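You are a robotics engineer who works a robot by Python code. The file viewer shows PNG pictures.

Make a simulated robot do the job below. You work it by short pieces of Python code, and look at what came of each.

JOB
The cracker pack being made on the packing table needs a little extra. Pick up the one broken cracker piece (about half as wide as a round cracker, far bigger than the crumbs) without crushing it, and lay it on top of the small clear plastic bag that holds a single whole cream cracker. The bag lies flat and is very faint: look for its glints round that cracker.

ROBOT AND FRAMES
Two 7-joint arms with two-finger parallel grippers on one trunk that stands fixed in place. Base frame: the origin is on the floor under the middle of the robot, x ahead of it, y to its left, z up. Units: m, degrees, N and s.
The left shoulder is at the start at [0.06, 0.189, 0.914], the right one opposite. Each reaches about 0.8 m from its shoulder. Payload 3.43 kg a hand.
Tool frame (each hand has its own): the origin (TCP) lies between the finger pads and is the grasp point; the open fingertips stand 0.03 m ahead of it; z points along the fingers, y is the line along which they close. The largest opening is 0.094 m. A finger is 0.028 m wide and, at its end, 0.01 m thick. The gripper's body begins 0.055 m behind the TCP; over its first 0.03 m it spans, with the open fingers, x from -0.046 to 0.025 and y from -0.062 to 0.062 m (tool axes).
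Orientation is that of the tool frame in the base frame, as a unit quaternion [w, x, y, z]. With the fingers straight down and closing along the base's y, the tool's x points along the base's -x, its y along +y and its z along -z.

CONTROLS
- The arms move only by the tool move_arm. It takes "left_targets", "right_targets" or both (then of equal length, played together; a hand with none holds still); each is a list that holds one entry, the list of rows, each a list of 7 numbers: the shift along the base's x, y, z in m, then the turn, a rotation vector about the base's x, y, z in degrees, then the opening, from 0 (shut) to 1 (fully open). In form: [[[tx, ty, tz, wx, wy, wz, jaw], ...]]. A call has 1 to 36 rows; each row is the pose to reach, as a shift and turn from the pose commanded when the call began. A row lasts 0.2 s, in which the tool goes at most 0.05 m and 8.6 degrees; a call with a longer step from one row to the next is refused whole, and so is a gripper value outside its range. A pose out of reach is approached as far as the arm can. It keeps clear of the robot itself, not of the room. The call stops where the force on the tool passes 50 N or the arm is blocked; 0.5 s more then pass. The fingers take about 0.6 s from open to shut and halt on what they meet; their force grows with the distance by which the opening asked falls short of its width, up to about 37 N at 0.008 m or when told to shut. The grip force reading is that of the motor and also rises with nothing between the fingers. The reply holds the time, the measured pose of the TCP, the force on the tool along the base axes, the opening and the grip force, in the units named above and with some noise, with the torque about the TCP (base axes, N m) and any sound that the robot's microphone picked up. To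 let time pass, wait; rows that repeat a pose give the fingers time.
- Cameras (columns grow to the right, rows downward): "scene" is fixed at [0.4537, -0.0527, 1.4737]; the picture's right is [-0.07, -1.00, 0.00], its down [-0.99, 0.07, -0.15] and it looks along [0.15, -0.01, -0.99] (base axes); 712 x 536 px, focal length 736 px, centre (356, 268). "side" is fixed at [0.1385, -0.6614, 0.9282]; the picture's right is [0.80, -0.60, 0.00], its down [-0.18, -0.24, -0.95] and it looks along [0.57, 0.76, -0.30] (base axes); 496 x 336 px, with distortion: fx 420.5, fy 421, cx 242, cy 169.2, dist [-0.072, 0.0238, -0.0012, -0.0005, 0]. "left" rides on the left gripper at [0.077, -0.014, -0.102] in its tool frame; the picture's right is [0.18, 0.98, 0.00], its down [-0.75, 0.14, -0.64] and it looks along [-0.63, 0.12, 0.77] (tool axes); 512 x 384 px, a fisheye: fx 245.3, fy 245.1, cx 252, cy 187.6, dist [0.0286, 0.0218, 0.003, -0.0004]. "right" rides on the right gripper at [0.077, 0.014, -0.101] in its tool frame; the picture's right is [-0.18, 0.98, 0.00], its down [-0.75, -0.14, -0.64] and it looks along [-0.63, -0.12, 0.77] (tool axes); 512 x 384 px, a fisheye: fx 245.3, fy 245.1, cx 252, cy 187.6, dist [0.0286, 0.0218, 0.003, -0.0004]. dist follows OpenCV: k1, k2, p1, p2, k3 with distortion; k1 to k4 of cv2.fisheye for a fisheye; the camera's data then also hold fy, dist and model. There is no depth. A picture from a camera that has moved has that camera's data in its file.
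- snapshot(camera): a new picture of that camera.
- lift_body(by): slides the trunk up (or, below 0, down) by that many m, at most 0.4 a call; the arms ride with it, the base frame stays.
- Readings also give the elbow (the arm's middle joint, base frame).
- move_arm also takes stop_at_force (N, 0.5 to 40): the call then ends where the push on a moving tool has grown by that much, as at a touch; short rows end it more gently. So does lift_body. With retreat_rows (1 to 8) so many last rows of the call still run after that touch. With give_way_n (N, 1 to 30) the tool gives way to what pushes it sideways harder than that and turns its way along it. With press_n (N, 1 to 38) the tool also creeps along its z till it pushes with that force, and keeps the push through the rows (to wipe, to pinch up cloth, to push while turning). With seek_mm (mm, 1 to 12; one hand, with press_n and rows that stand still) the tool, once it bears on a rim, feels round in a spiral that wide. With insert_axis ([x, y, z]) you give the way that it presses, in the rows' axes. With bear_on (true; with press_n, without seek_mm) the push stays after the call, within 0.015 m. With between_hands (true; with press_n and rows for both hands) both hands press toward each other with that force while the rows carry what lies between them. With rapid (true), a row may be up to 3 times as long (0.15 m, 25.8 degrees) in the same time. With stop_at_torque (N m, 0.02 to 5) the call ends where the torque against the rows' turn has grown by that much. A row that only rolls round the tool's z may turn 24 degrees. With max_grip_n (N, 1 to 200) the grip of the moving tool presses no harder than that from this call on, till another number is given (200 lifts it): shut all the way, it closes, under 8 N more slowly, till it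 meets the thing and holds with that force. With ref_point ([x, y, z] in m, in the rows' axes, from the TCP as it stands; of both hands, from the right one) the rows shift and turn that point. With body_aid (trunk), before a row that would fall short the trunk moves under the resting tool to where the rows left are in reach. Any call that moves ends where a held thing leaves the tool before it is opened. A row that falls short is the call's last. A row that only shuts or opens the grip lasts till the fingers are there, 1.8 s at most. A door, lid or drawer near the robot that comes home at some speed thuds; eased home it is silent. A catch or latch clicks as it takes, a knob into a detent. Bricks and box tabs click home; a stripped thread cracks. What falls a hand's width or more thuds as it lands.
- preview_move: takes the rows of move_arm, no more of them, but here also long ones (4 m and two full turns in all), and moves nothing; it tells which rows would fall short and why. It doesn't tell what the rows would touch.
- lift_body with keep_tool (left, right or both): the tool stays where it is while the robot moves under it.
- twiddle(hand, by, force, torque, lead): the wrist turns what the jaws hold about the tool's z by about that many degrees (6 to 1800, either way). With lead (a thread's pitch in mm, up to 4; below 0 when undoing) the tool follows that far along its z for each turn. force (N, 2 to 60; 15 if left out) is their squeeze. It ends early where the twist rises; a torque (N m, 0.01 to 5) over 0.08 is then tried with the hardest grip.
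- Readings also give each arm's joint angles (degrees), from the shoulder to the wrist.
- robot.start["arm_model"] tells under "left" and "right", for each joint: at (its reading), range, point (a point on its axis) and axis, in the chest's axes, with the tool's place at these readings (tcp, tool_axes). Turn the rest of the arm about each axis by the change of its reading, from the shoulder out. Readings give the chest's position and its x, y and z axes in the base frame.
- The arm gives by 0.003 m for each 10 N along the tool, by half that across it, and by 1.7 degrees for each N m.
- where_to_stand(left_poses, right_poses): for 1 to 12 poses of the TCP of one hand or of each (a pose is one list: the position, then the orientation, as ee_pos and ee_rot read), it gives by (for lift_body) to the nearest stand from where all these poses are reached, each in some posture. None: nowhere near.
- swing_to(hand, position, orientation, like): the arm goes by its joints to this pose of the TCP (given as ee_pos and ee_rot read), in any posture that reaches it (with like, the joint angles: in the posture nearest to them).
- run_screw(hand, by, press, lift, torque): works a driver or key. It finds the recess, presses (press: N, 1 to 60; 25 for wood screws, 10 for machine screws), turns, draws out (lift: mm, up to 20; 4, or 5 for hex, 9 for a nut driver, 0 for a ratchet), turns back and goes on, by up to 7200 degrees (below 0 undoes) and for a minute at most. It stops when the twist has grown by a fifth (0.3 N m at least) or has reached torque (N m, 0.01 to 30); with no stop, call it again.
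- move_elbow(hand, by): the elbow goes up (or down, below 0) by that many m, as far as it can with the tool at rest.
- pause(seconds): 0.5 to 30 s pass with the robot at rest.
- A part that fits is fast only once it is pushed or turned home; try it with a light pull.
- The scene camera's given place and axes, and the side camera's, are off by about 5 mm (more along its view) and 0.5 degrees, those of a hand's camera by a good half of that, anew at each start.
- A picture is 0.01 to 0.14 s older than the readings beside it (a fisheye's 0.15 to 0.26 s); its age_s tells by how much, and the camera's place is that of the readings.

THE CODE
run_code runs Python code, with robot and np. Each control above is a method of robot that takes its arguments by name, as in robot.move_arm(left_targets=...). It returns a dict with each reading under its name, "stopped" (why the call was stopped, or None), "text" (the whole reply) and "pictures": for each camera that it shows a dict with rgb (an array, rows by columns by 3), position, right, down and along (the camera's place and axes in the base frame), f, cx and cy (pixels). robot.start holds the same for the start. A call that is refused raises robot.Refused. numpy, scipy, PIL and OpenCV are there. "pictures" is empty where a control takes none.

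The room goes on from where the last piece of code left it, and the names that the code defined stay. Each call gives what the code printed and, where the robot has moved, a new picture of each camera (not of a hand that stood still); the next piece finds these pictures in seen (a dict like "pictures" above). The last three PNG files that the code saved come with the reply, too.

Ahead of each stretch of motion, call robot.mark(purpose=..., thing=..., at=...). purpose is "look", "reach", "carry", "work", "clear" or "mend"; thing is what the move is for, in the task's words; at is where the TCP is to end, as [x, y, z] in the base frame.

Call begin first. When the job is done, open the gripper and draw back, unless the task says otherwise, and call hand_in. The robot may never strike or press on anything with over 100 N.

Request:
begin()

```text
The code runs in /workdir/runs/start0.
time_s: 0.0
left_ee_pos: [0.479, 0.1794, 0.7668]
left_ee_rot: [-0.001, 0.0, 1.0, 0.0]
left_force: [0.4, -0.4, 0.3]
left_ft_torque: [0.0, 0.0, 0.0]
left_gripper_width: 0.0941
left_grasp_force: 0.0
left_joint angles: [-1.3, 26.9, 18.0, 91.8, 0.0, 43.4, 1.3]
left_elbow: [0.2666, 0.1834, 1.1423]
right_ee_pos: [0.486, -0.2712, 0.7713]
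right_ee_rot: [0.0, 0.0, 1.0, -0.001]
right_force: [-0.2, 0.5, -0.4]
right_ft_torque: [0.02, 0.0, -0.04]
right_gripper_width: 0.0941
right_grasp_force: 0.0
right_joint angles: [11.0, 30.2, 14.7, 89.7, 0.0, 45.5, -11.0]
right_elbow: [0.2738, -0.2312, 1.1369]
trunk travel left (down, up): [-0.486, 0.504]
chest position: [0.0013, -0.0005, 0.9152]
chest axes: [[1.0, -0.0002, -0.001], [0.0002, 1.0, 0.0001], [0.001, -0.0001, 1.0]]
at 0 s; pictures: scene, right, left, side
```

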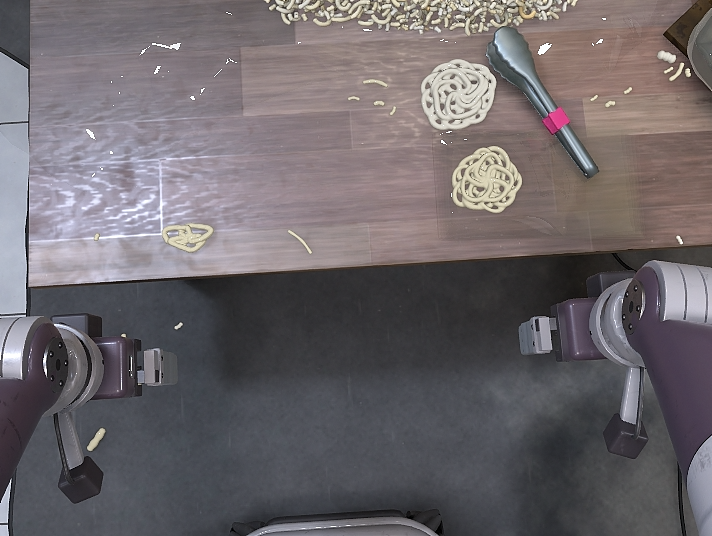

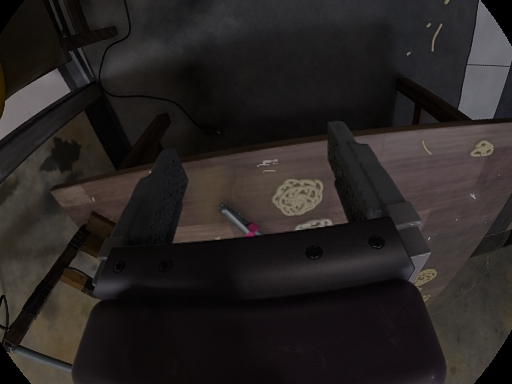

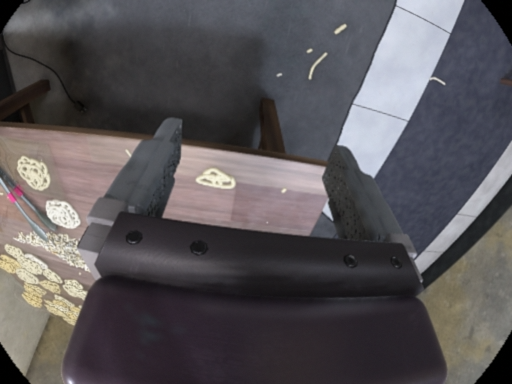

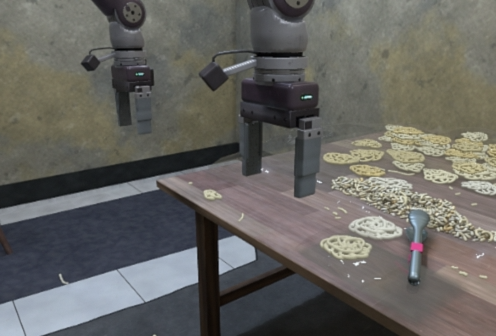

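```python
from PIL import Image
import cv2
P=robot.start['pictures']
for k,v in P.items():
    print(k,{a:(b if a!='rgb' else b.shape) for a,b in v.items()})
def crop(im,x0,y0,x1,y1,s,name):
    Image.fromarray(im[y0:y1,x0:x1]).resize(((x1-x0)*s,(y1-y0)*s),Image.BICUBIC).save(name)
crop(P['scene']['rgb'],380,20,660,270,4,'a.png')
crop(P['scene']['rgb'],20,120,260,290,5,'b.png')
crop(P['side']['rgb'],290,190,450,310,6,'c.png')
print(robot.start.keys())
```

```text
scene {'position': array([ 0.4537, -0.0527,  1.4737]), 'right': array([-0.0661, -0.9978,  0.    ]), 'down': array([-0.9863,  0.0653, -0.1517]), 'along': array([ 0.1514, -0.01  , -0.9884]), 'f': 736.3, 'cx': 356.0, 'cy': 268.0, 'age_s': 0.122, 'rgb': (536, 712, 3)}
right {'position': array([ 0.4102, -0.2589,  0.8734]), 'right': array([1.857e-01, 9.826e-01, 8.000e-04]), 'down': array([ 0.7535, -0.1429,  0.6417]), 'along': array([ 0.6307, -0.1186, -0.7669]), 'f': 245.3, 'cx': 252.0, 'cy': 187.6, 'fy': 245.1, 'dist': array([ 0.0286,  0.0218,  0.003 , -0.0004]), 'model': 'fisheye', 'age_s': 0.186, 'rgb': (384, 512, 3)}
left {'position': array([0.4039, 0.1627, 0.8685]), 'right': array([-0.1835,  0.983 ,  0.0024]), 'down': array([0.7556, 0.1394, 0.64  ]), 'along': array([ 0.6288,  0.1193, -0.7684]), 'f': 245.3, 'cx': 252.0, 'cy': 187.6, 'fy': 245.1, 'dist': array([ 0.0286,  0.0218,  0.003 , -0.0004]), 'model': 'fisheye', 'age_s': 0.236, 'rgb': (384, 512, 3)}
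side {'position': array([ 0.1385, -0.6614,  0.9282]), 'right': array([ 0.7992, -0.6011,  0.    ]), 'down': array([-0.1823, -0.2424, -0.9529]), 'along': array([ 0.5728,  0.7615, -0.3033]), 'f': 420.5, 'cx': 242.0, 'cy': 169.2, 'fy': 421.0, 'dist': array([-0.072 ,  0.0238, -0.0012, -0.0005,  0.    ]), 'model': 'radial', 'age_s': 0.096, 'rgb': (336, 496, 3)}
dict_keys(['stopped', 'text', 'time_s', 'left_ee_pos', 'left_ee_rot', 'left_force', 'left_ft_torque', 'left_gripper_width', 'left_grasp_force', 'left_joint angles', 'left_elbow', 'right_ee_pos', 'right_ee_rot', 'right_force', 'right_ft_torque', 'right_gripper_width', 'right_grasp_force', 'right_joint angles', 'right_elbow', 'trunk travel left (down, up)', 'chest position', 'chest axes', 'pictures', 'arm_model'])
at 0 s; pictures: a.png, b.png, c.png
```

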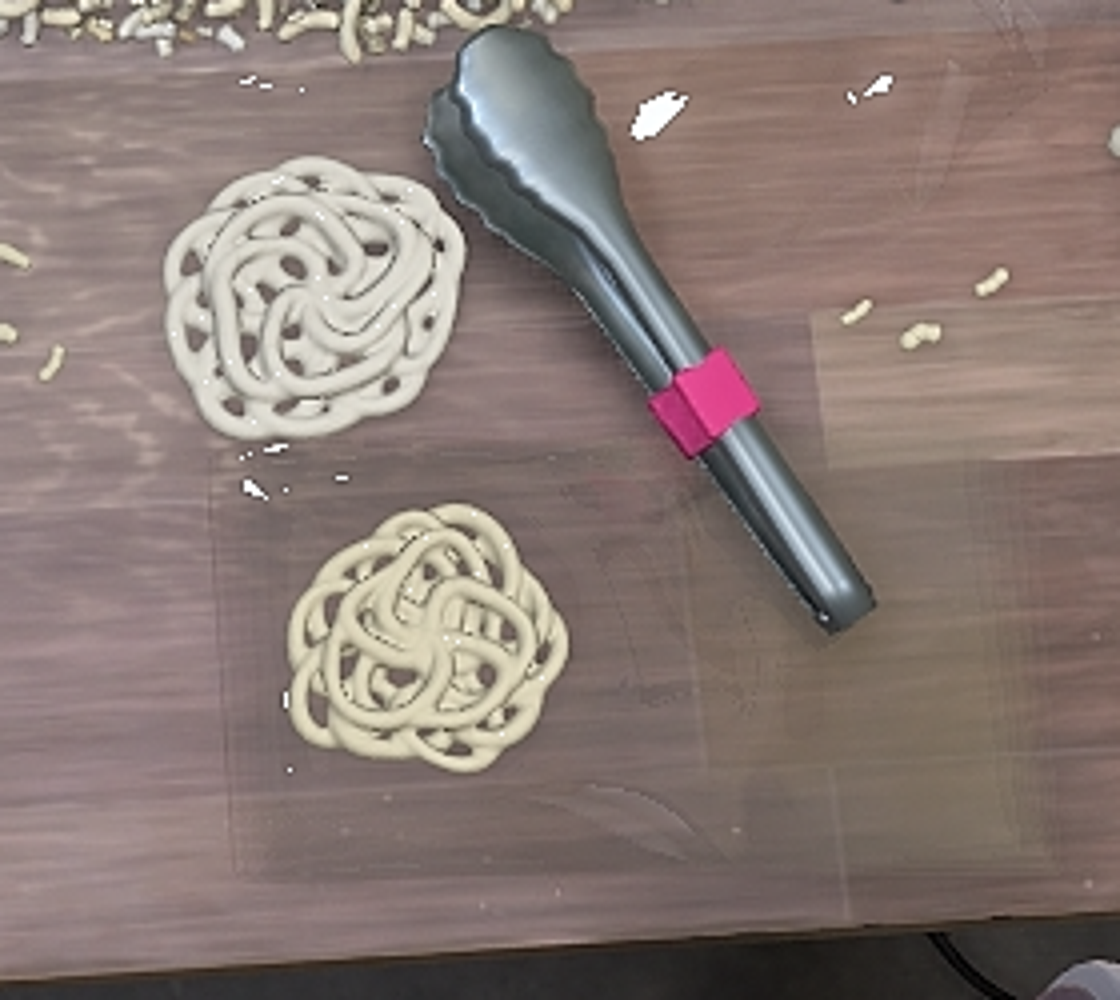

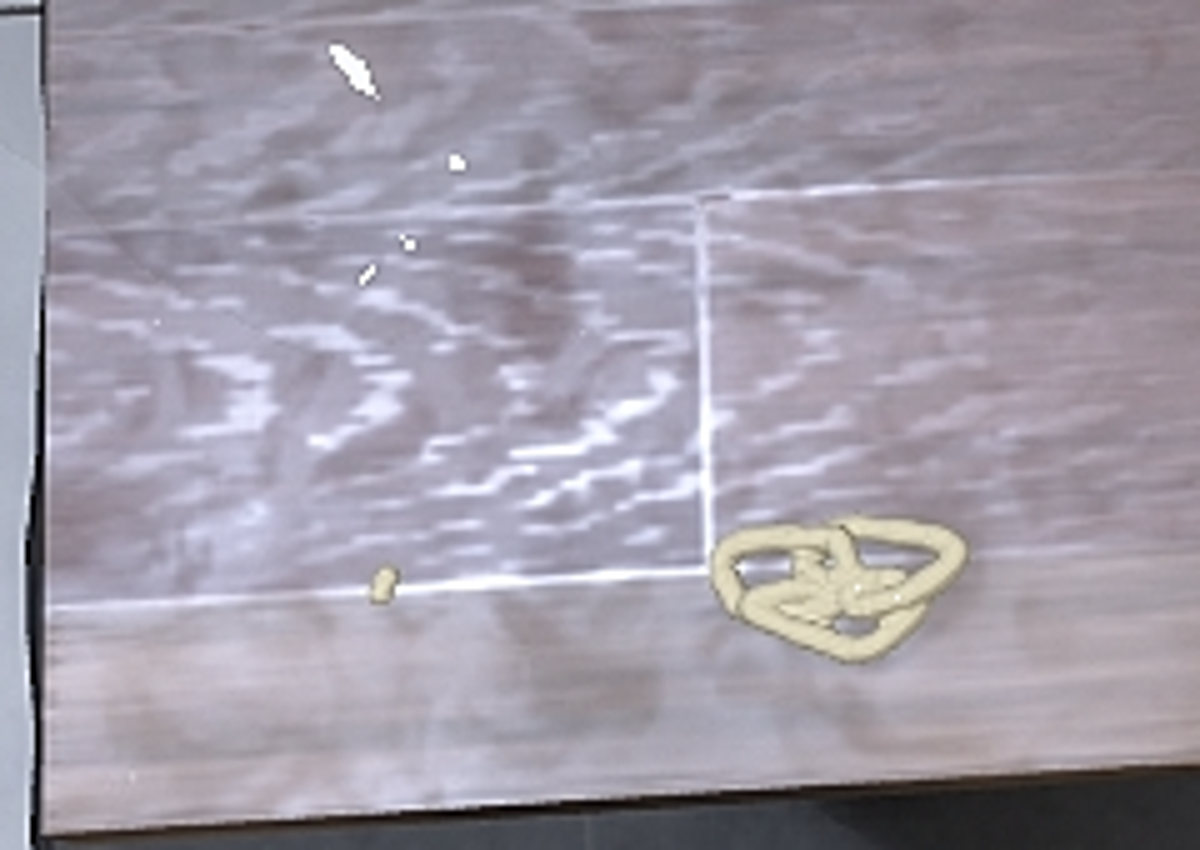

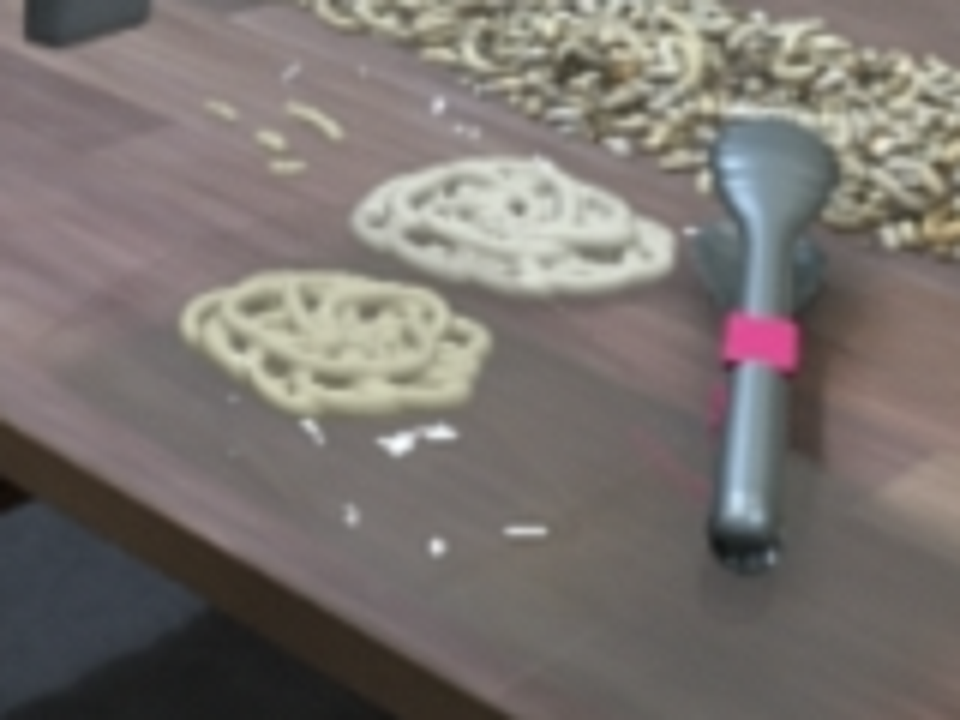

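```python
def avg(cam,n=12):
    a=[]
    for i in range(n):
        r=robot.snapshot(camera=cam); p=r['pictures'][cam]; a.append(p['rgb'].astype(float))
    q=dict(p); q['f32']=np.mean(a,0); q['rgb']=np.clip(q['f32']+.5,0,255).astype(np.uint8); q['sd']=np.std(a,0).mean()
    return q
A={c:avg(c) for c in ['scene','side','left','right']}
print({c:A[c]['sd'] for c in A})
def enh(f,x0,y0,x1,y1,s,name,lo=2,hi=80):
    c=f[y0:y1,x0:x1].astype(np.float32)
    a=np.percentile(c,lo,axis=(0,1));b=np.percentile(c,hi,axis=(0,1))
    c=cv2.resize(c,None,fx=s,fy=s,interpolation=cv2.INTER_CUBIC)
    Image.fromarray(np.clip((c-a)/(b-a)*220+10,0,255).astype(np.uint8)).save(name)
enh(A['scene']['f32'],340,0,700,270,4,'a.png',2,82)
crop(A['right']['rgb'],200,130,380,250,7,'b.png')
crop(A['left']['rgb'],0,120,140,330,6,'c.png')
```

```text
{'scene': np.float64(0.7201738730016055), 'side': np.float64(0.7172770657766269), 'left': np.float64(4.325829514116601), 'right': np.float64(2.24863033896222)}
at 0 s; pictures: a.png, b.png, c.png
```

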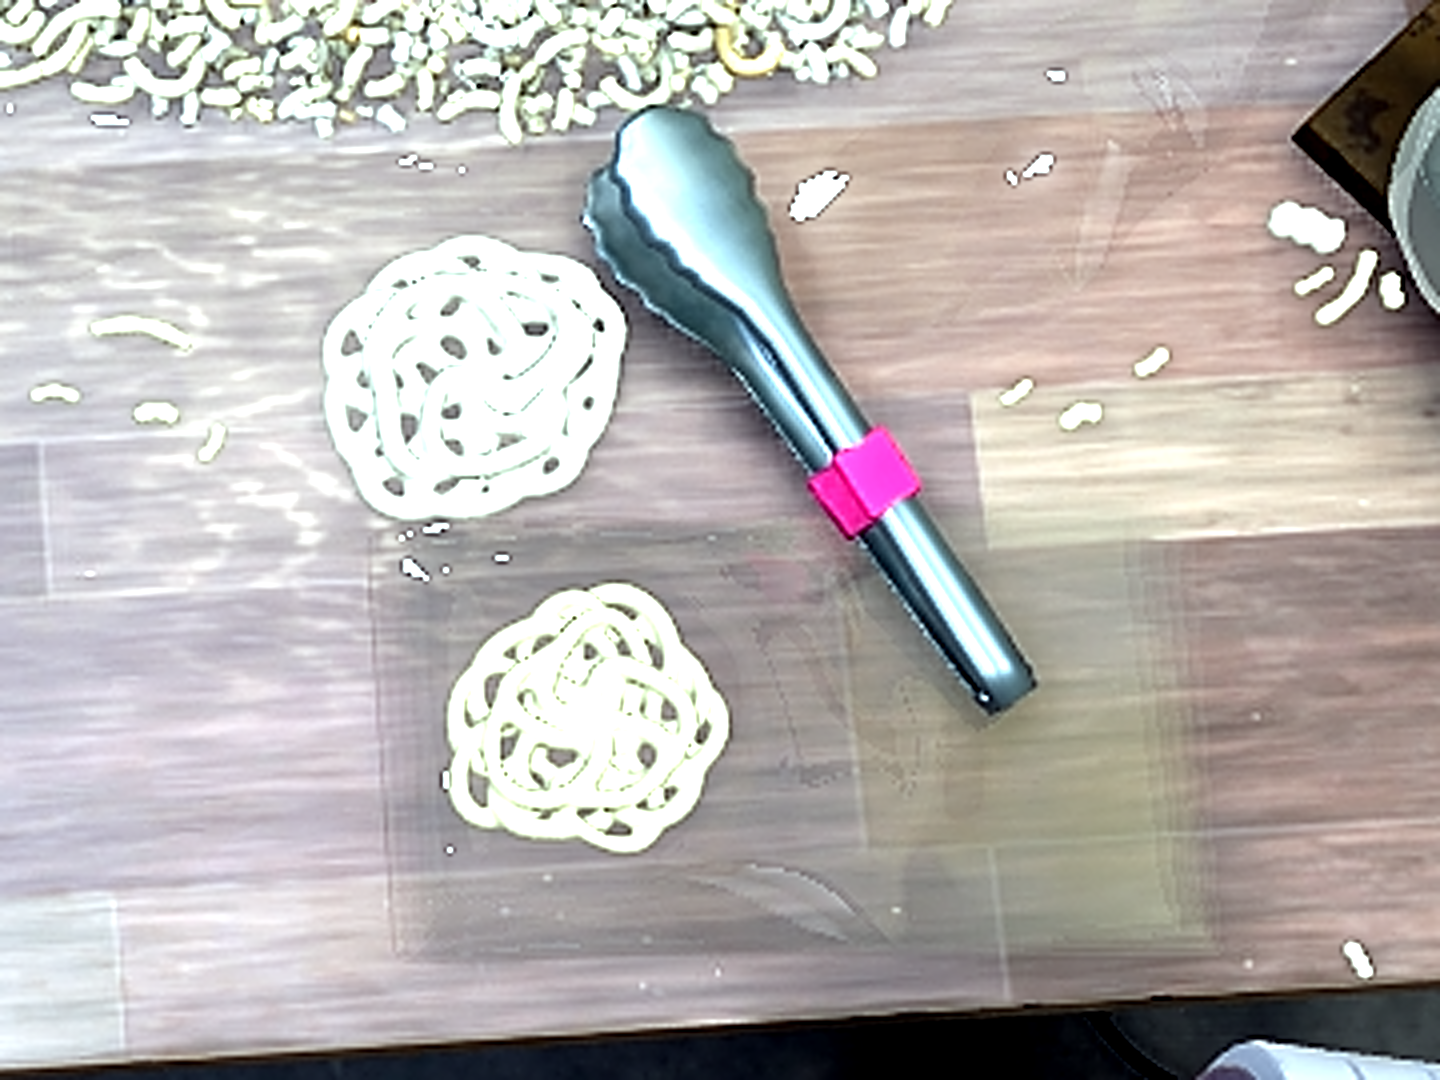

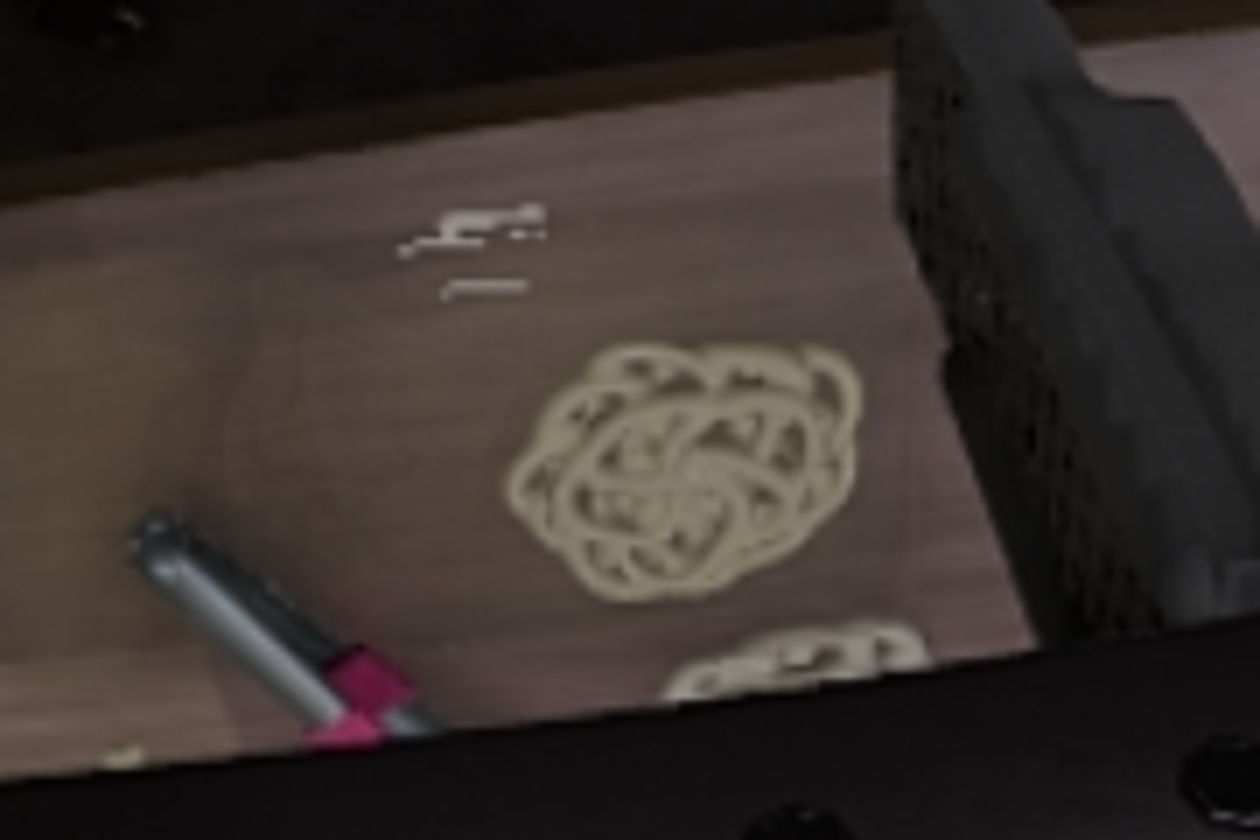

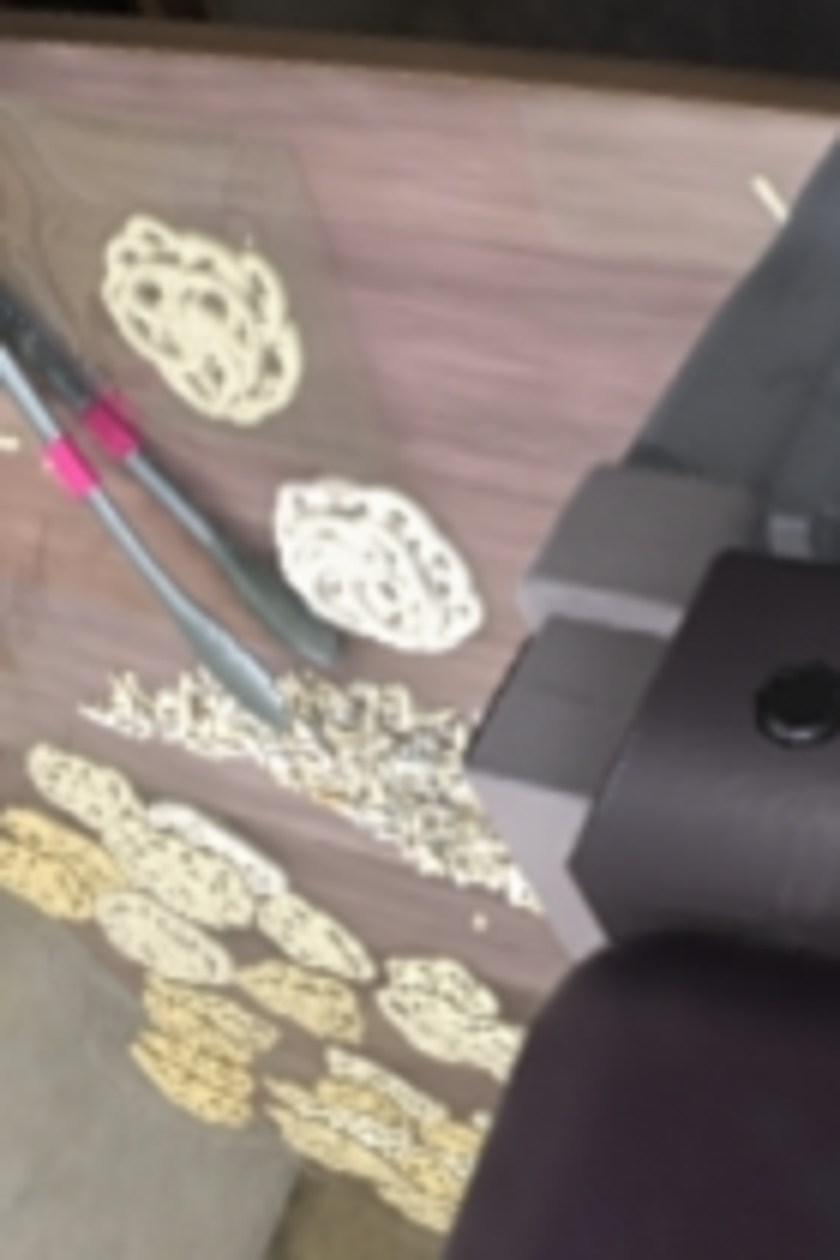

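```python
def K(p): return np.array([[p['f'],0,p['cx']],[0,p.get('fy',p['f']),p['cy']],[0,0,1.]])
def Rm(p): return np.array([p['right'],p['down'],p['along']])
def ray(p,u,v):
    pt=np.array([[[u,v]]],float)
    if p.get('model')=='fisheye': x,y=cv2.fisheye.undistortPoints(pt,K(p),np.array(p['dist'],float))[0,0]
    elif 'dist' in p: x,y=cv2.undistortPoints(pt,K(p),np.array(p['dist'],float))[0,0]
    else: x,y=(u-p['cx'])/p['f'],(v-p['cy'])/p['f']
    d=Rm(p).T@np.array([x,y,1.]); return np.array(p['position']),d/np.linalg.norm(d)
def proj(p,X):
    X=np.atleast_2d(np.array(X,float)); c=(X-p['position'])@Rm(p).T
    if p.get('model')=='fisheye': return cv2.fisheye.projectPoints(c[None],np.zeros(3),np.zeros(3),K(p),np.array(p['dist'],float))[0][0]
    return cv2.projectPoints(c,np.zeros(3),np.zeros(3),K(p),np.array(p.get('dist',np.zeros(5)),float))[0][:,0]
def onz(p,u,v,z):
    o,d=ray(p,u,v); return o+d*(z-o[2])/d[2]
def tri(obs):
    M=np.zeros((3,3));b=np.zeros(3);rs=[ray(*o) for o in obs]
    for o,d in rs:
        Q=np.eye(3)-np.outer(d,d);M+=Q;b+=Q@o
    X=np.linalg.solve(M,b)
    return X.round(4),[round(float(np.linalg.norm(np.cross(X-o,d))),4) for o,d in rs]
S,D,L,R=A['scene'],A['side'],A['left'],A['right']
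print('piece',tri([(S,188,237),(D,212,194),(L,215.5,179),(R,482,149)]))
print('piece',tri([(S,188,237),(L,215.5,179)]),tri([(S,188,237),(D,212,194)]))
print('cream',tri([(S,486,179.5),(D,346,247),(L,33.5,173),(R,298,197)]))
print('white',tri([(S,458,94),(D,375.5,227.5),(L,63,214)]))
print('crumb',tri([(S,96.5,237),(L,284,190),(D,189.5,183)]))
print('stick',tri([(S,301,241),(R,426,147.5),(D,242,216)]))
print('corner',tri([(S,29,287),(L,327,166),(D,157,181)]))
crop(L['rgb'],170,140,340,230,7,'b.png')
crop(D['rgb'],145,160,275,235,8,'c.png')
g=S['f32'].mean(2).astype(np.float32)
hp=g-cv2.GaussianBlur(g,(0,0),sigmaX=4,sigmaY=0.01)
im=np.clip(128+hp*14,0,255).astype(np.uint8)
crop(im,380,20,680,270,4,'a.png')
```

```text
piece (array([0.6521, 0.1475, 0.5593]), [0.0046, 0.0032, 0.0029, 0.0034])
piece (array([0.6478, 0.1485, 0.5608]), [0.0015, 0.0015]) (array([0.6499, 0.1451, 0.5618]), [0.0035, 0.0035])
cream (array([ 0.6992, -0.232 ,  0.5614]), [0.0041, 0.0018, 0.0042, 0.0026])
white (array([ 0.82  , -0.2065,  0.5532]), [0.0056, 0.0041, 0.0055])
crumb (array([0.6577, 0.2648, 0.554 ]), [0.0014, 0.0013, 0.0025])
stick (array([0.636 , 0.0032, 0.5579]), [0.0035, 0.0015, 0.002])
corner (array([0.5991, 0.337 , 0.5518]), [0.0132, 0.0129, 0.0014])
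at 0 s; pictures: b.png, c.png, a.png
```

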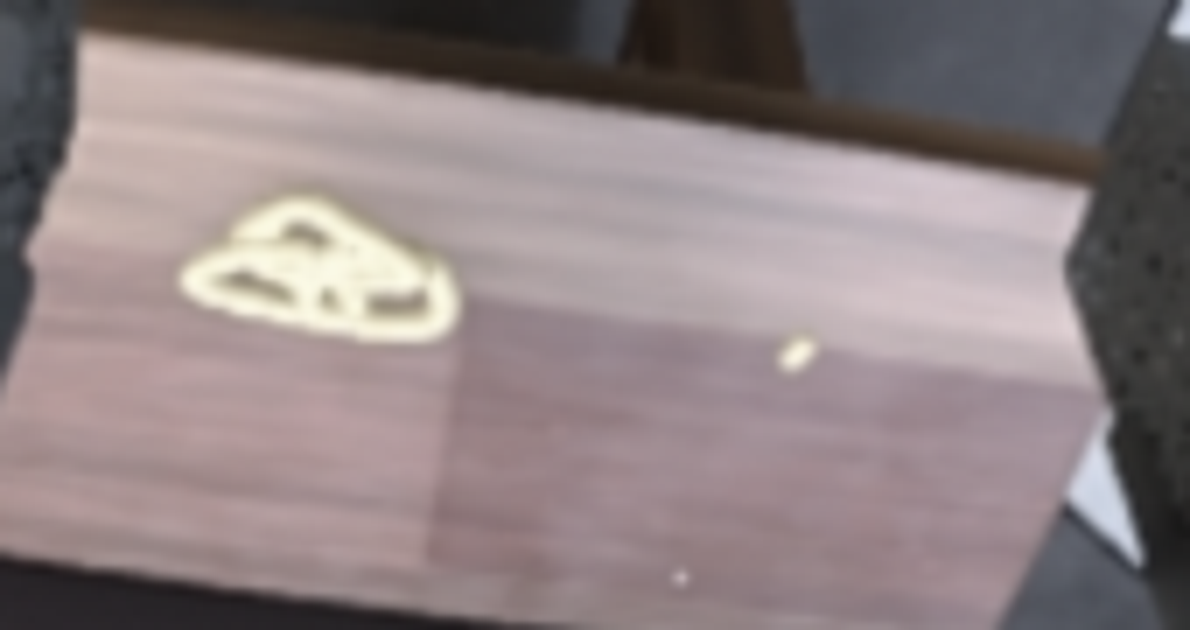

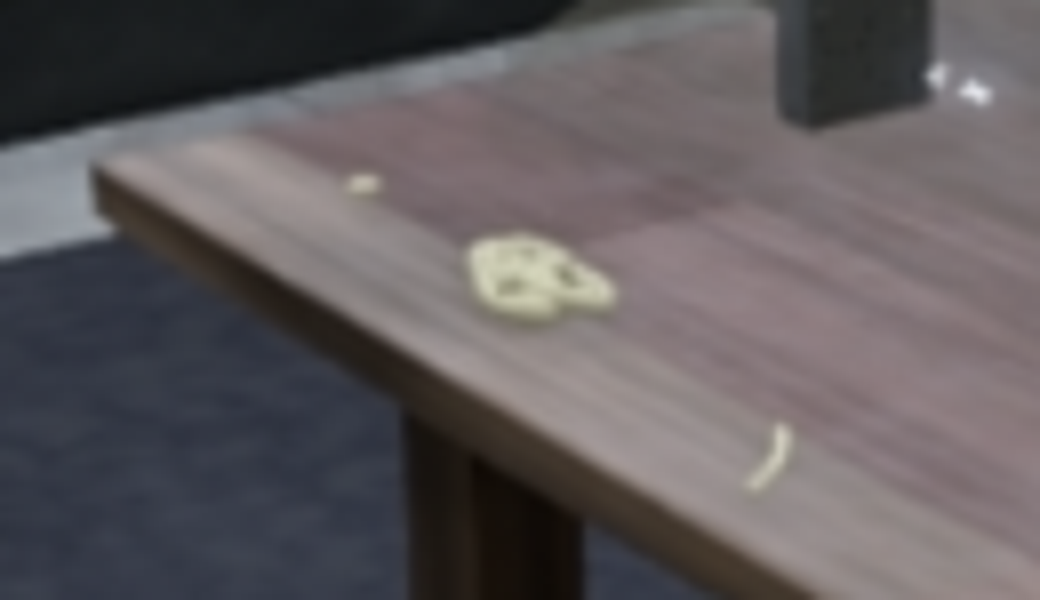

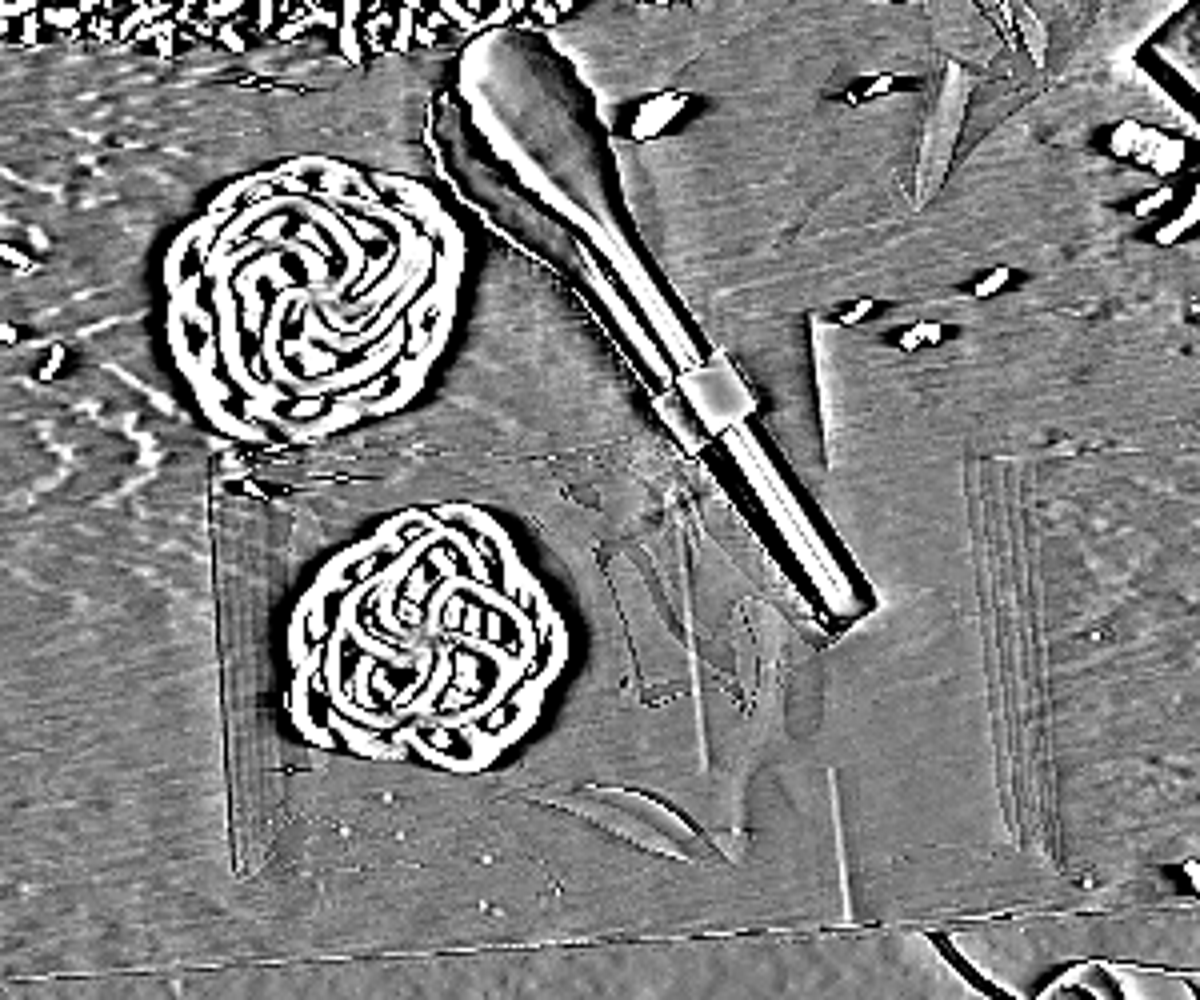

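```python
from scipy.spatial.transform import Rotation as Rot
def quat(yaw):
    r=Rot.from_euler('z',yaw,degrees=True)*Rot.from_quat([0,1,0,0]); x,y,z,w=r.as_quat(); return [w,x,y,z]
# piece outline from the scene picture
def outline(p,box,z,thr,s=6):
    x0,y0,x1,y1=box
    c=cv2.resize(p['f32'][y0:y1,x0:x1].astype(np.float32),None,fx=s,fy=s,interpolation=cv2.INTER_CUBIC)
    m=((c[...,1]-c[...,2])>thr).astype(np.uint8)
    cs,_=cv2.findContours(m,cv2.RETR_EXTERNAL,cv2.CHAIN_APPROX_NONE); k=max(cs,key=cv2.contourArea)
    h=cv2.approxPolyDP(cv2.convexHull(k),1.5,True)[:,0]
    return np.array([onz(p,(u+.5)/s-.5+x0,(v+.5)/s-.5+y0,z)[:2] for u,v in h])
o=outline(S,(150,210,225,262),0.559,15); print(o.round(4)); print(cv2.minAreaRect((o*1000).astype(np.float32)))
for hand in ['left','right']:
    p0=np.array(robot.start[hand+'_ee_pos'])
    for yaw in [0,90,-90]:
        rows=[list(np.array(t)-p0)+[0,0,yaw,0.7] for t in ([0.649,0.148,0.65],[0.649,0.148,0.584],[0.649,0.148,0.66],[0.699,-0.24,0.66],[0.699,-0.24,0.60])]
        r=robot.preview_move(**{hand+'_targets':[rows]}); print(hand,yaw,r['text'])
print(robot.start['arm_model']['left'])
```

```text
[[0.6551 0.1157]
 [0.6534 0.1157]
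 [0.6507 0.1171]
 [0.6351 0.1307]
 [0.6304 0.1374]
 [0.6291 0.1406]
 [0.6286 0.1457]
 [0.6289 0.1478]
 [0.6332 0.1575]
 [0.6403 0.1714]
 [0.6434 0.1757]
 [0.6514 0.1799]
 [0.657  0.1798]
 [0.6597 0.1785]
 [0.6617 0.1761]
 [0.6631 0.1733]
 [0.6639 0.1691]
 [0.6652 0.1436]
 [0.6633 0.1312]
 [0.6607 0.121 ]
 [0.6581 0.1173]]
((647.5446166992188, 148.94410705566406), (63.86015701293945, 36.5384635925293), 81.27762603759766)
left 0 left hand would fall short: row 1, 2, 3, 4, 5 (row 1: joint 6 at its end (1 is at the shoulder); short by 0.05 m and 0.0 degrees; no clear posture reaches the last pose from here; with body_aid the robot looks for a place from which the rows are in reach)
left 90 left hand would fall short: row 1, 2, 3, 4, 5 (row 1: joint 6 at its end (1 is at the shoulder); short by 0.05 m and 21.0 degrees; no clear posture reaches the last pose from here; with body_aid the robot looks for a place from which the rows are in reach)
left -90 left hand would fall short: row 1, 2, 3, 4, 5 (row 1: joint 6 at its end (1 is at the shoulder); short by 0.05 m and 21.0 degrees; no clear posture reaches the last pose from here; with body_aid the robot looks for a place from which the rows are in reach)
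right 0 right hand would fall short: row 1, 2, 3, 4, 5 (row 1: joint 6 at its end (1 is at the shoulder); short by 0.199 m and 0.0 degrees; no clear posture reaches the last pose from here; with body_aid the robot looks for a place from which the rows are in reach)
right 90 right hand would fall short: row 1, 2, 3, 4, 5 (row 1: joint 6 at its end (1 is at the shoulder); short by 0.2 m and 39.0 degrees; no clear posture reaches the last pose from here; with body_aid the robot looks for a place from which the rows are in reach)
right -90 right hand would fall short: row 1, 2, 3, 4, 5 (row 1: joint 6 at its end (1 is at the shoulder); short by 0.2 m and 39.0 degrees; no clear posture reaches the last pose from here; with body_aid the robot looks for a place from which the rows are in reach)
{'at': [-1.33, 26.88, 17.99, 91.76, -0.01, 43.37, 1.33], 'range': [[-129.0, 129.0], [-18.0, 155.0], [-26.0, 95.0], [2.0, 147.0], [-164.0, 164.0], [-115.0, 55.0], [-172.0, 172.0]], 'point': [[0.0592, 0.1889, -0.1019], [0.0591, 0.189, -0.0019], [0.1307, 0.1873, 0.1398], [0.2672, 0.1841, 0.228], [0.3518, 0.1822, 0.189], [0.4782, 0.1792, 0.0554], [0.4783, 0.1792, -0.0146]], 'axis': [[-0.001, 0.0001, 1.0], [0.0233, 0.9997, -0.0001], [0.0233, 0.9997, -0.0001], [0.0233, 0.9997, -0.0001], [-0.6872, 0.0161, 0.7263], [0.0234, 0.9997, 0.0], [-0.0009, 0.0, 1.0]], 'slides': [False, False, False, False, False, False, False], 'tcp': [0.4784, 0.1792, -0.1496], 'tool_axes': [[-1.0, 0.0003, -0.0009], [0.0003, 1.0, 0.0], [0.0009, 0.0, -1.0]]}
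at 0 s; pictures: scene, side
```

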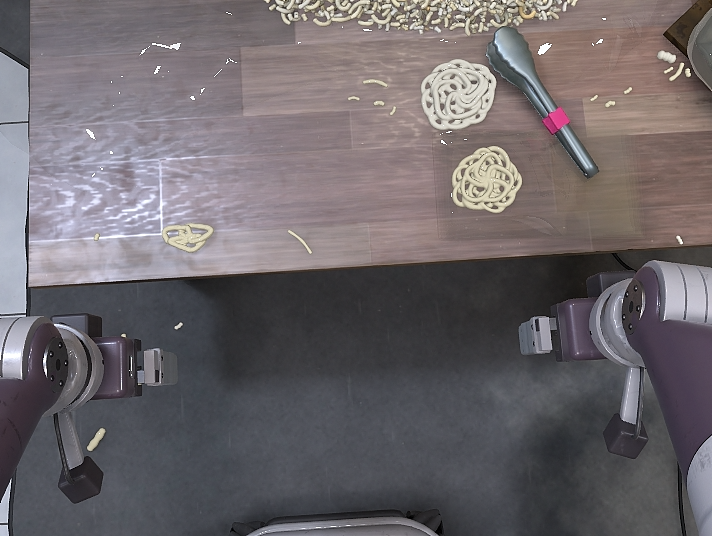

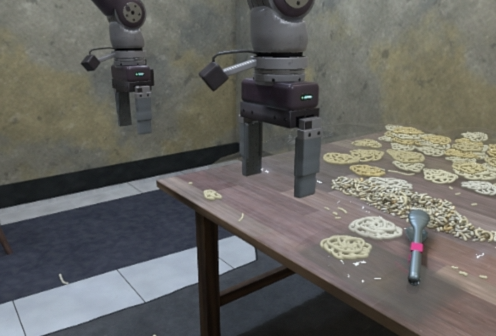

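```python
R0=Rot.from_quat([0,1,0,0])
def ori(yaw,t): return Rot.from_euler('z',yaw,degrees=True)*Rot.from_euler('y',-t,degrees=True)*R0
def q4(r): x,y,z,w=r.as_quat(); return [w,x,y,z]
def rq(q): return Rot.from_quat([q[1],q[2],q[3],q[0]])
CORN=np.array([0.014,0,0.03])
p0=np.array(robot.start['right_ee_pos'])
for t in [32,36,40,45,50]:
    r=ori(0,t); rv=np.degrees((r*R0.inv()).as_rotvec())
    T=[np.array(c)-r.apply(CORN) for c in ([0.63,0.148,0.61],[0.652,0.148,0.553],[0.65,0.14,0.62],[0.702,-0.235,0.62],[0.702,-0.235,0.57])]
    rows=[list(x-p0)+list(rv)+[0.9] for x in T]
    print(t,robot.preview_move(right_targets=[rows])['text'])
    print('   ',robot.where_to_stand(right_poses=[list(x)+q4(r) for x in T])['text'])
crop(D['rgb'],190,40,340,210,6,'a.png')
crop(S['rgb'],500,260,700,470,5,'b.png')
Image.fromarray(np.clip((R['f32']/255)**0.55*300,0,255).astype(np.uint8)).resize((1280,960),Image.BICUBIC).save('c.png')
```

```text
32 right hand would fall short: row 1, 2, 3 (row 1: the arm would meet the other arm; short by 0.072 m and 5.0 degrees; another posture of the arm reaches the last pose; with body_aid the robot looks for a place from which the rows are in reach)
    by: None
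36 right hand would fall short: row 1, 2, 3, 4 (row 1: the arm would meet the other arm; short by 0.076 m and 6.0 degrees; another posture of the arm reaches the last pose; with body_aid the robot looks for a place from which the rows are in reach)
    by: None
40 right hand would fall short: row 1, 2, 3, 4 (row 1: the arm would meet the other arm; short by 0.077 m and 7.0 degrees; another posture of the arm reaches the last pose; with body_aid the robot looks for a place from which the rows are in reach)
    by: None
45 right hand would fall short: row 1, 2, 3, 4 (row 1: the arm would meet the other arm; short by 0.077 m and 7.0 degrees; another posture of the arm reaches the last pose; with body_aid the robot looks for a place from which the rows are in reach)
    by: None
50 right hand would fall short: row 1, 2, 3, 4 (row 1: the arm would meet the other arm; short by 0.077 m and 8.0 degrees; another posture of the arm reaches the last pose; with body_aid the robot looks for a place from which the rows are in reach)
    by: None
at 0 s; pictures: scene, side, a.png, b.png, c.png
```

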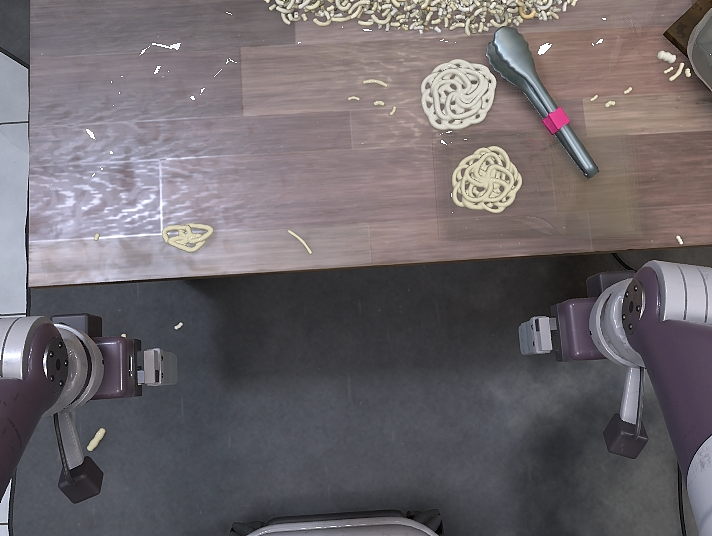

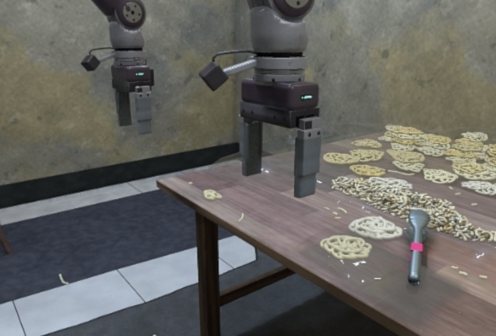

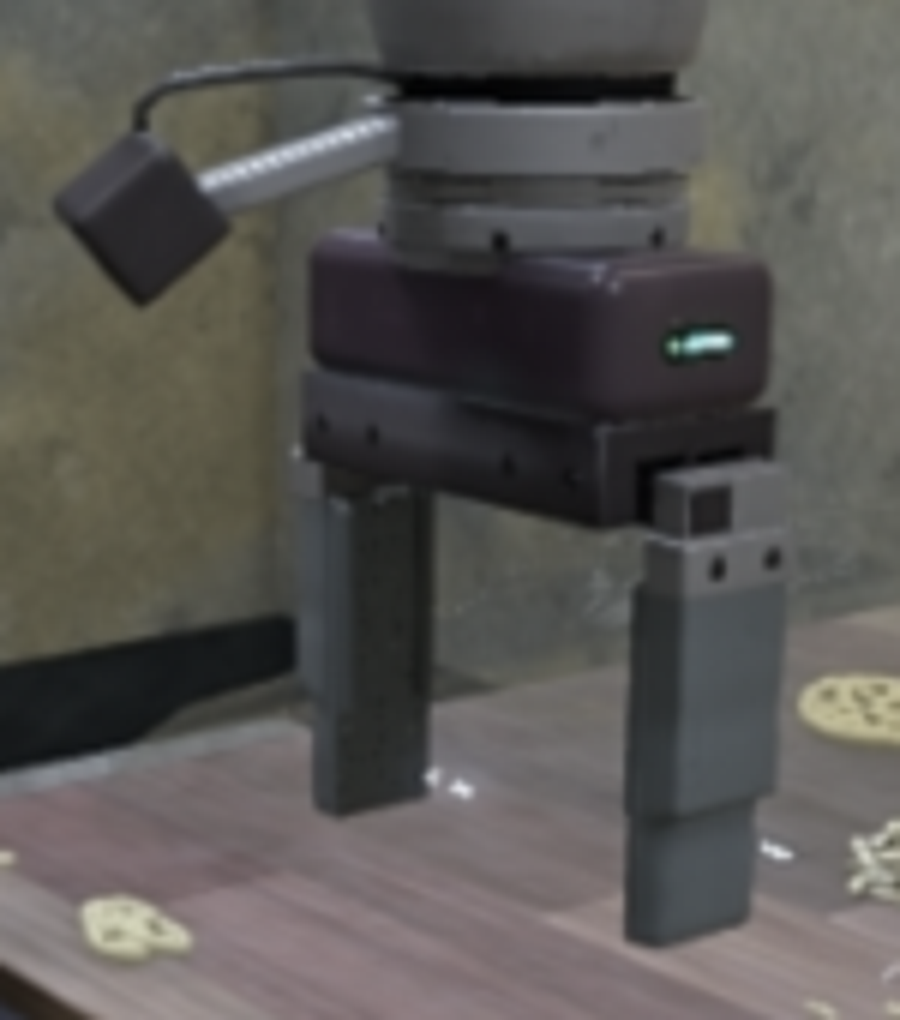

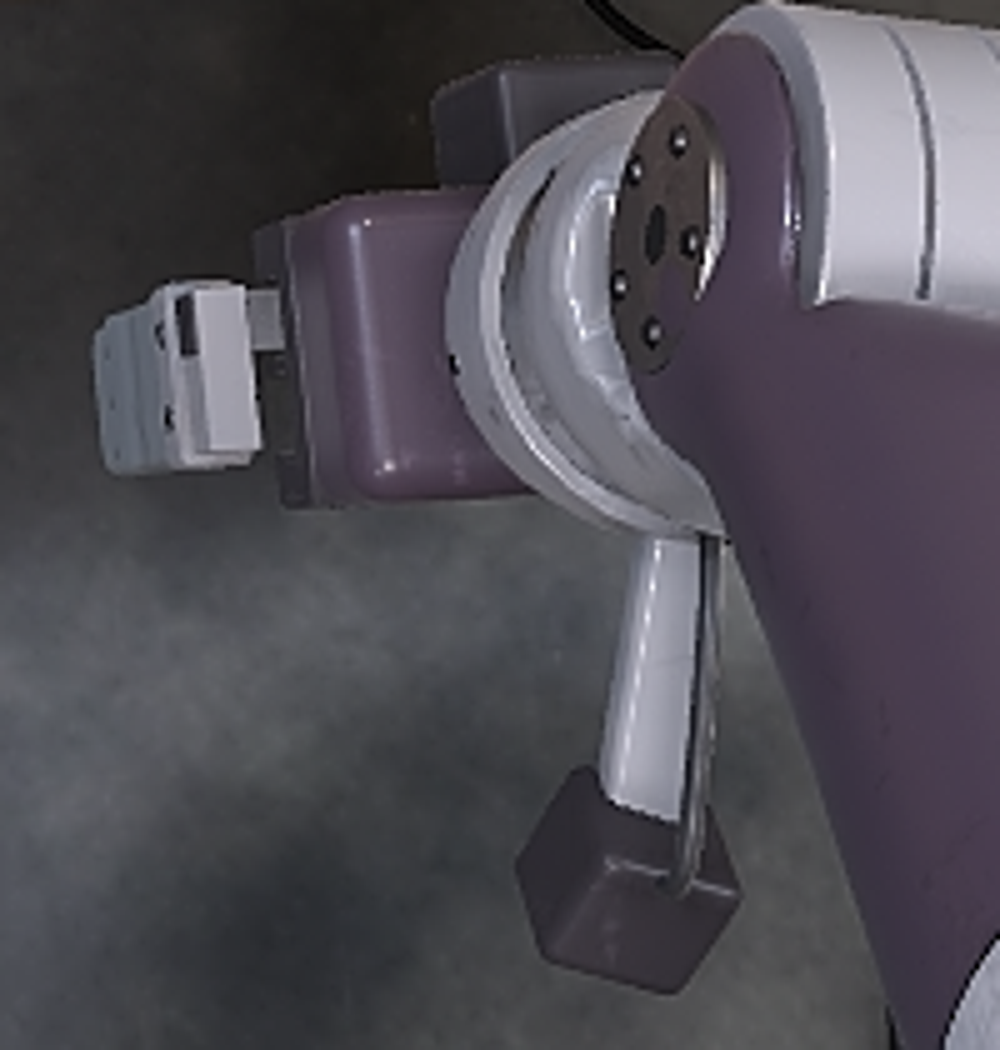

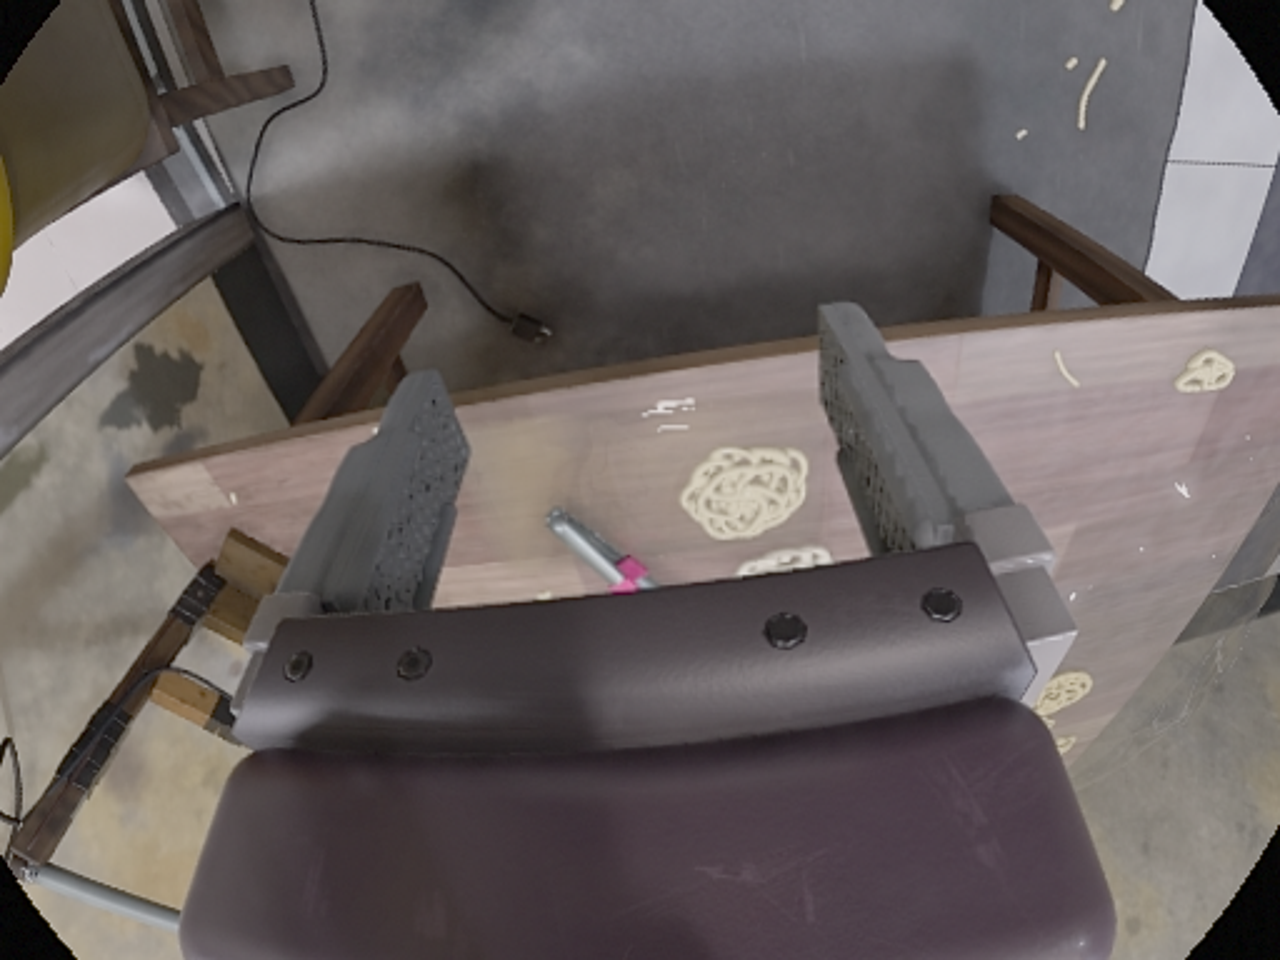

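```python
pl=np.array(robot.start['left_ee_pos'])
for t in [32,36,40,45]:
  for dl in [0.17,0.22]:
    r=ori(0,t); rv=np.degrees((r*R0.inv()).as_rotvec())
    T=[np.array(c)-r.apply(CORN) for c in ([0.63,0.148,0.61],[0.652,0.148,0.553],[0.65,0.14,0.62],[0.702,-0.235,0.62],[0.702,-0.235,0.57])]
    rows=[list(x-p0)+list(rv)+[0.9] for x in T]
    print(t,dl,robot.preview_move(right_targets=[rows],left_targets=[[[-0.05,dl,0,0,0,0,1]]*5])['text'])
for t in [45,50,55,60]:
    rs=[ori(0,t)]*3+[ori(-33,t)]*2
    T=[np.array(c)-r.apply(CORN) for r,c in zip(rs,([0.63,0.148,0.61],[0.652,0.148,0.553],[0.65,0.14,0.62],[0.70,-0.235,0.62],[0.70,-0.235,0.57]))]
    rows=[list(x-pl)+list(np.degrees((r*R0.inv()).as_rotvec()))+[0.9] for r,x in zip(rs,T)]
    print('left',t,robot.preview_move(left_targets=[rows])['text'],robot.where_to_stand(left_poses=[list(x)+q4(r) for r,x in zip(rs,T)])['text'])
```

```text
32 0.17 right hand would fall short: row 2 (row 2: the arm is stretched; short by 0.021 m and 0.0 degrees; another posture of the arm reaches the last pose; with body_aid the robot looks for a place from which the rows are in reach)
32 0.22 right hand would fall short: row 2 (row 2: the arm is stretched; short by 0.021 m and 0.0 degrees; another posture of the arm reaches the last pose; with body_aid the robot looks for a place from which the rows are in reach)
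36 0.17 every row is in reach
36 0.22 every row is in reach
40 0.17 every row is in reach
40 0.22 every row is in reach
45 0.17 every row is in reach
45 0.22 every row is in reach
left 45 left hand would fall short: row 4, 5 (row 4: the arm is stretched; short by 0.046 m and 4.0 degrees; no clear posture reaches the last pose from here; with body_aid the robot looks for a place from which the rows are in reach) by: None
left 50 left hand would fall short: row 1, 4, 5 (row 1: joint 3 at its end (1 is at the shoulder); short by 0.018 m and 5.0 degrees; no clear posture reaches the last pose from here; with body_aid the robot looks for a place from which the rows are in reach) by: None
left 55 left hand would fall short: row 1, 4, 5 (row 1: joint 3 at its end (1 is at the shoulder); short by 0.042 m and 13.0 degrees; the last pose is in reach with the trunk moved by -0.1 m; with body_aid the robot looks for a place from which the rows are in reach) by: None
left 60 left hand would fall short: row 1, 2, 4, 5 (row 1: joint 3 at its end (1 is at the shoulder); short by 0.058 m and 19.0 degrees; the last pose is in reach with the trunk moved by -0.05 m; with body_aid the robot looks for a place from which the rows are in reach) by: None
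at 0 s; pictures: scene, side
```

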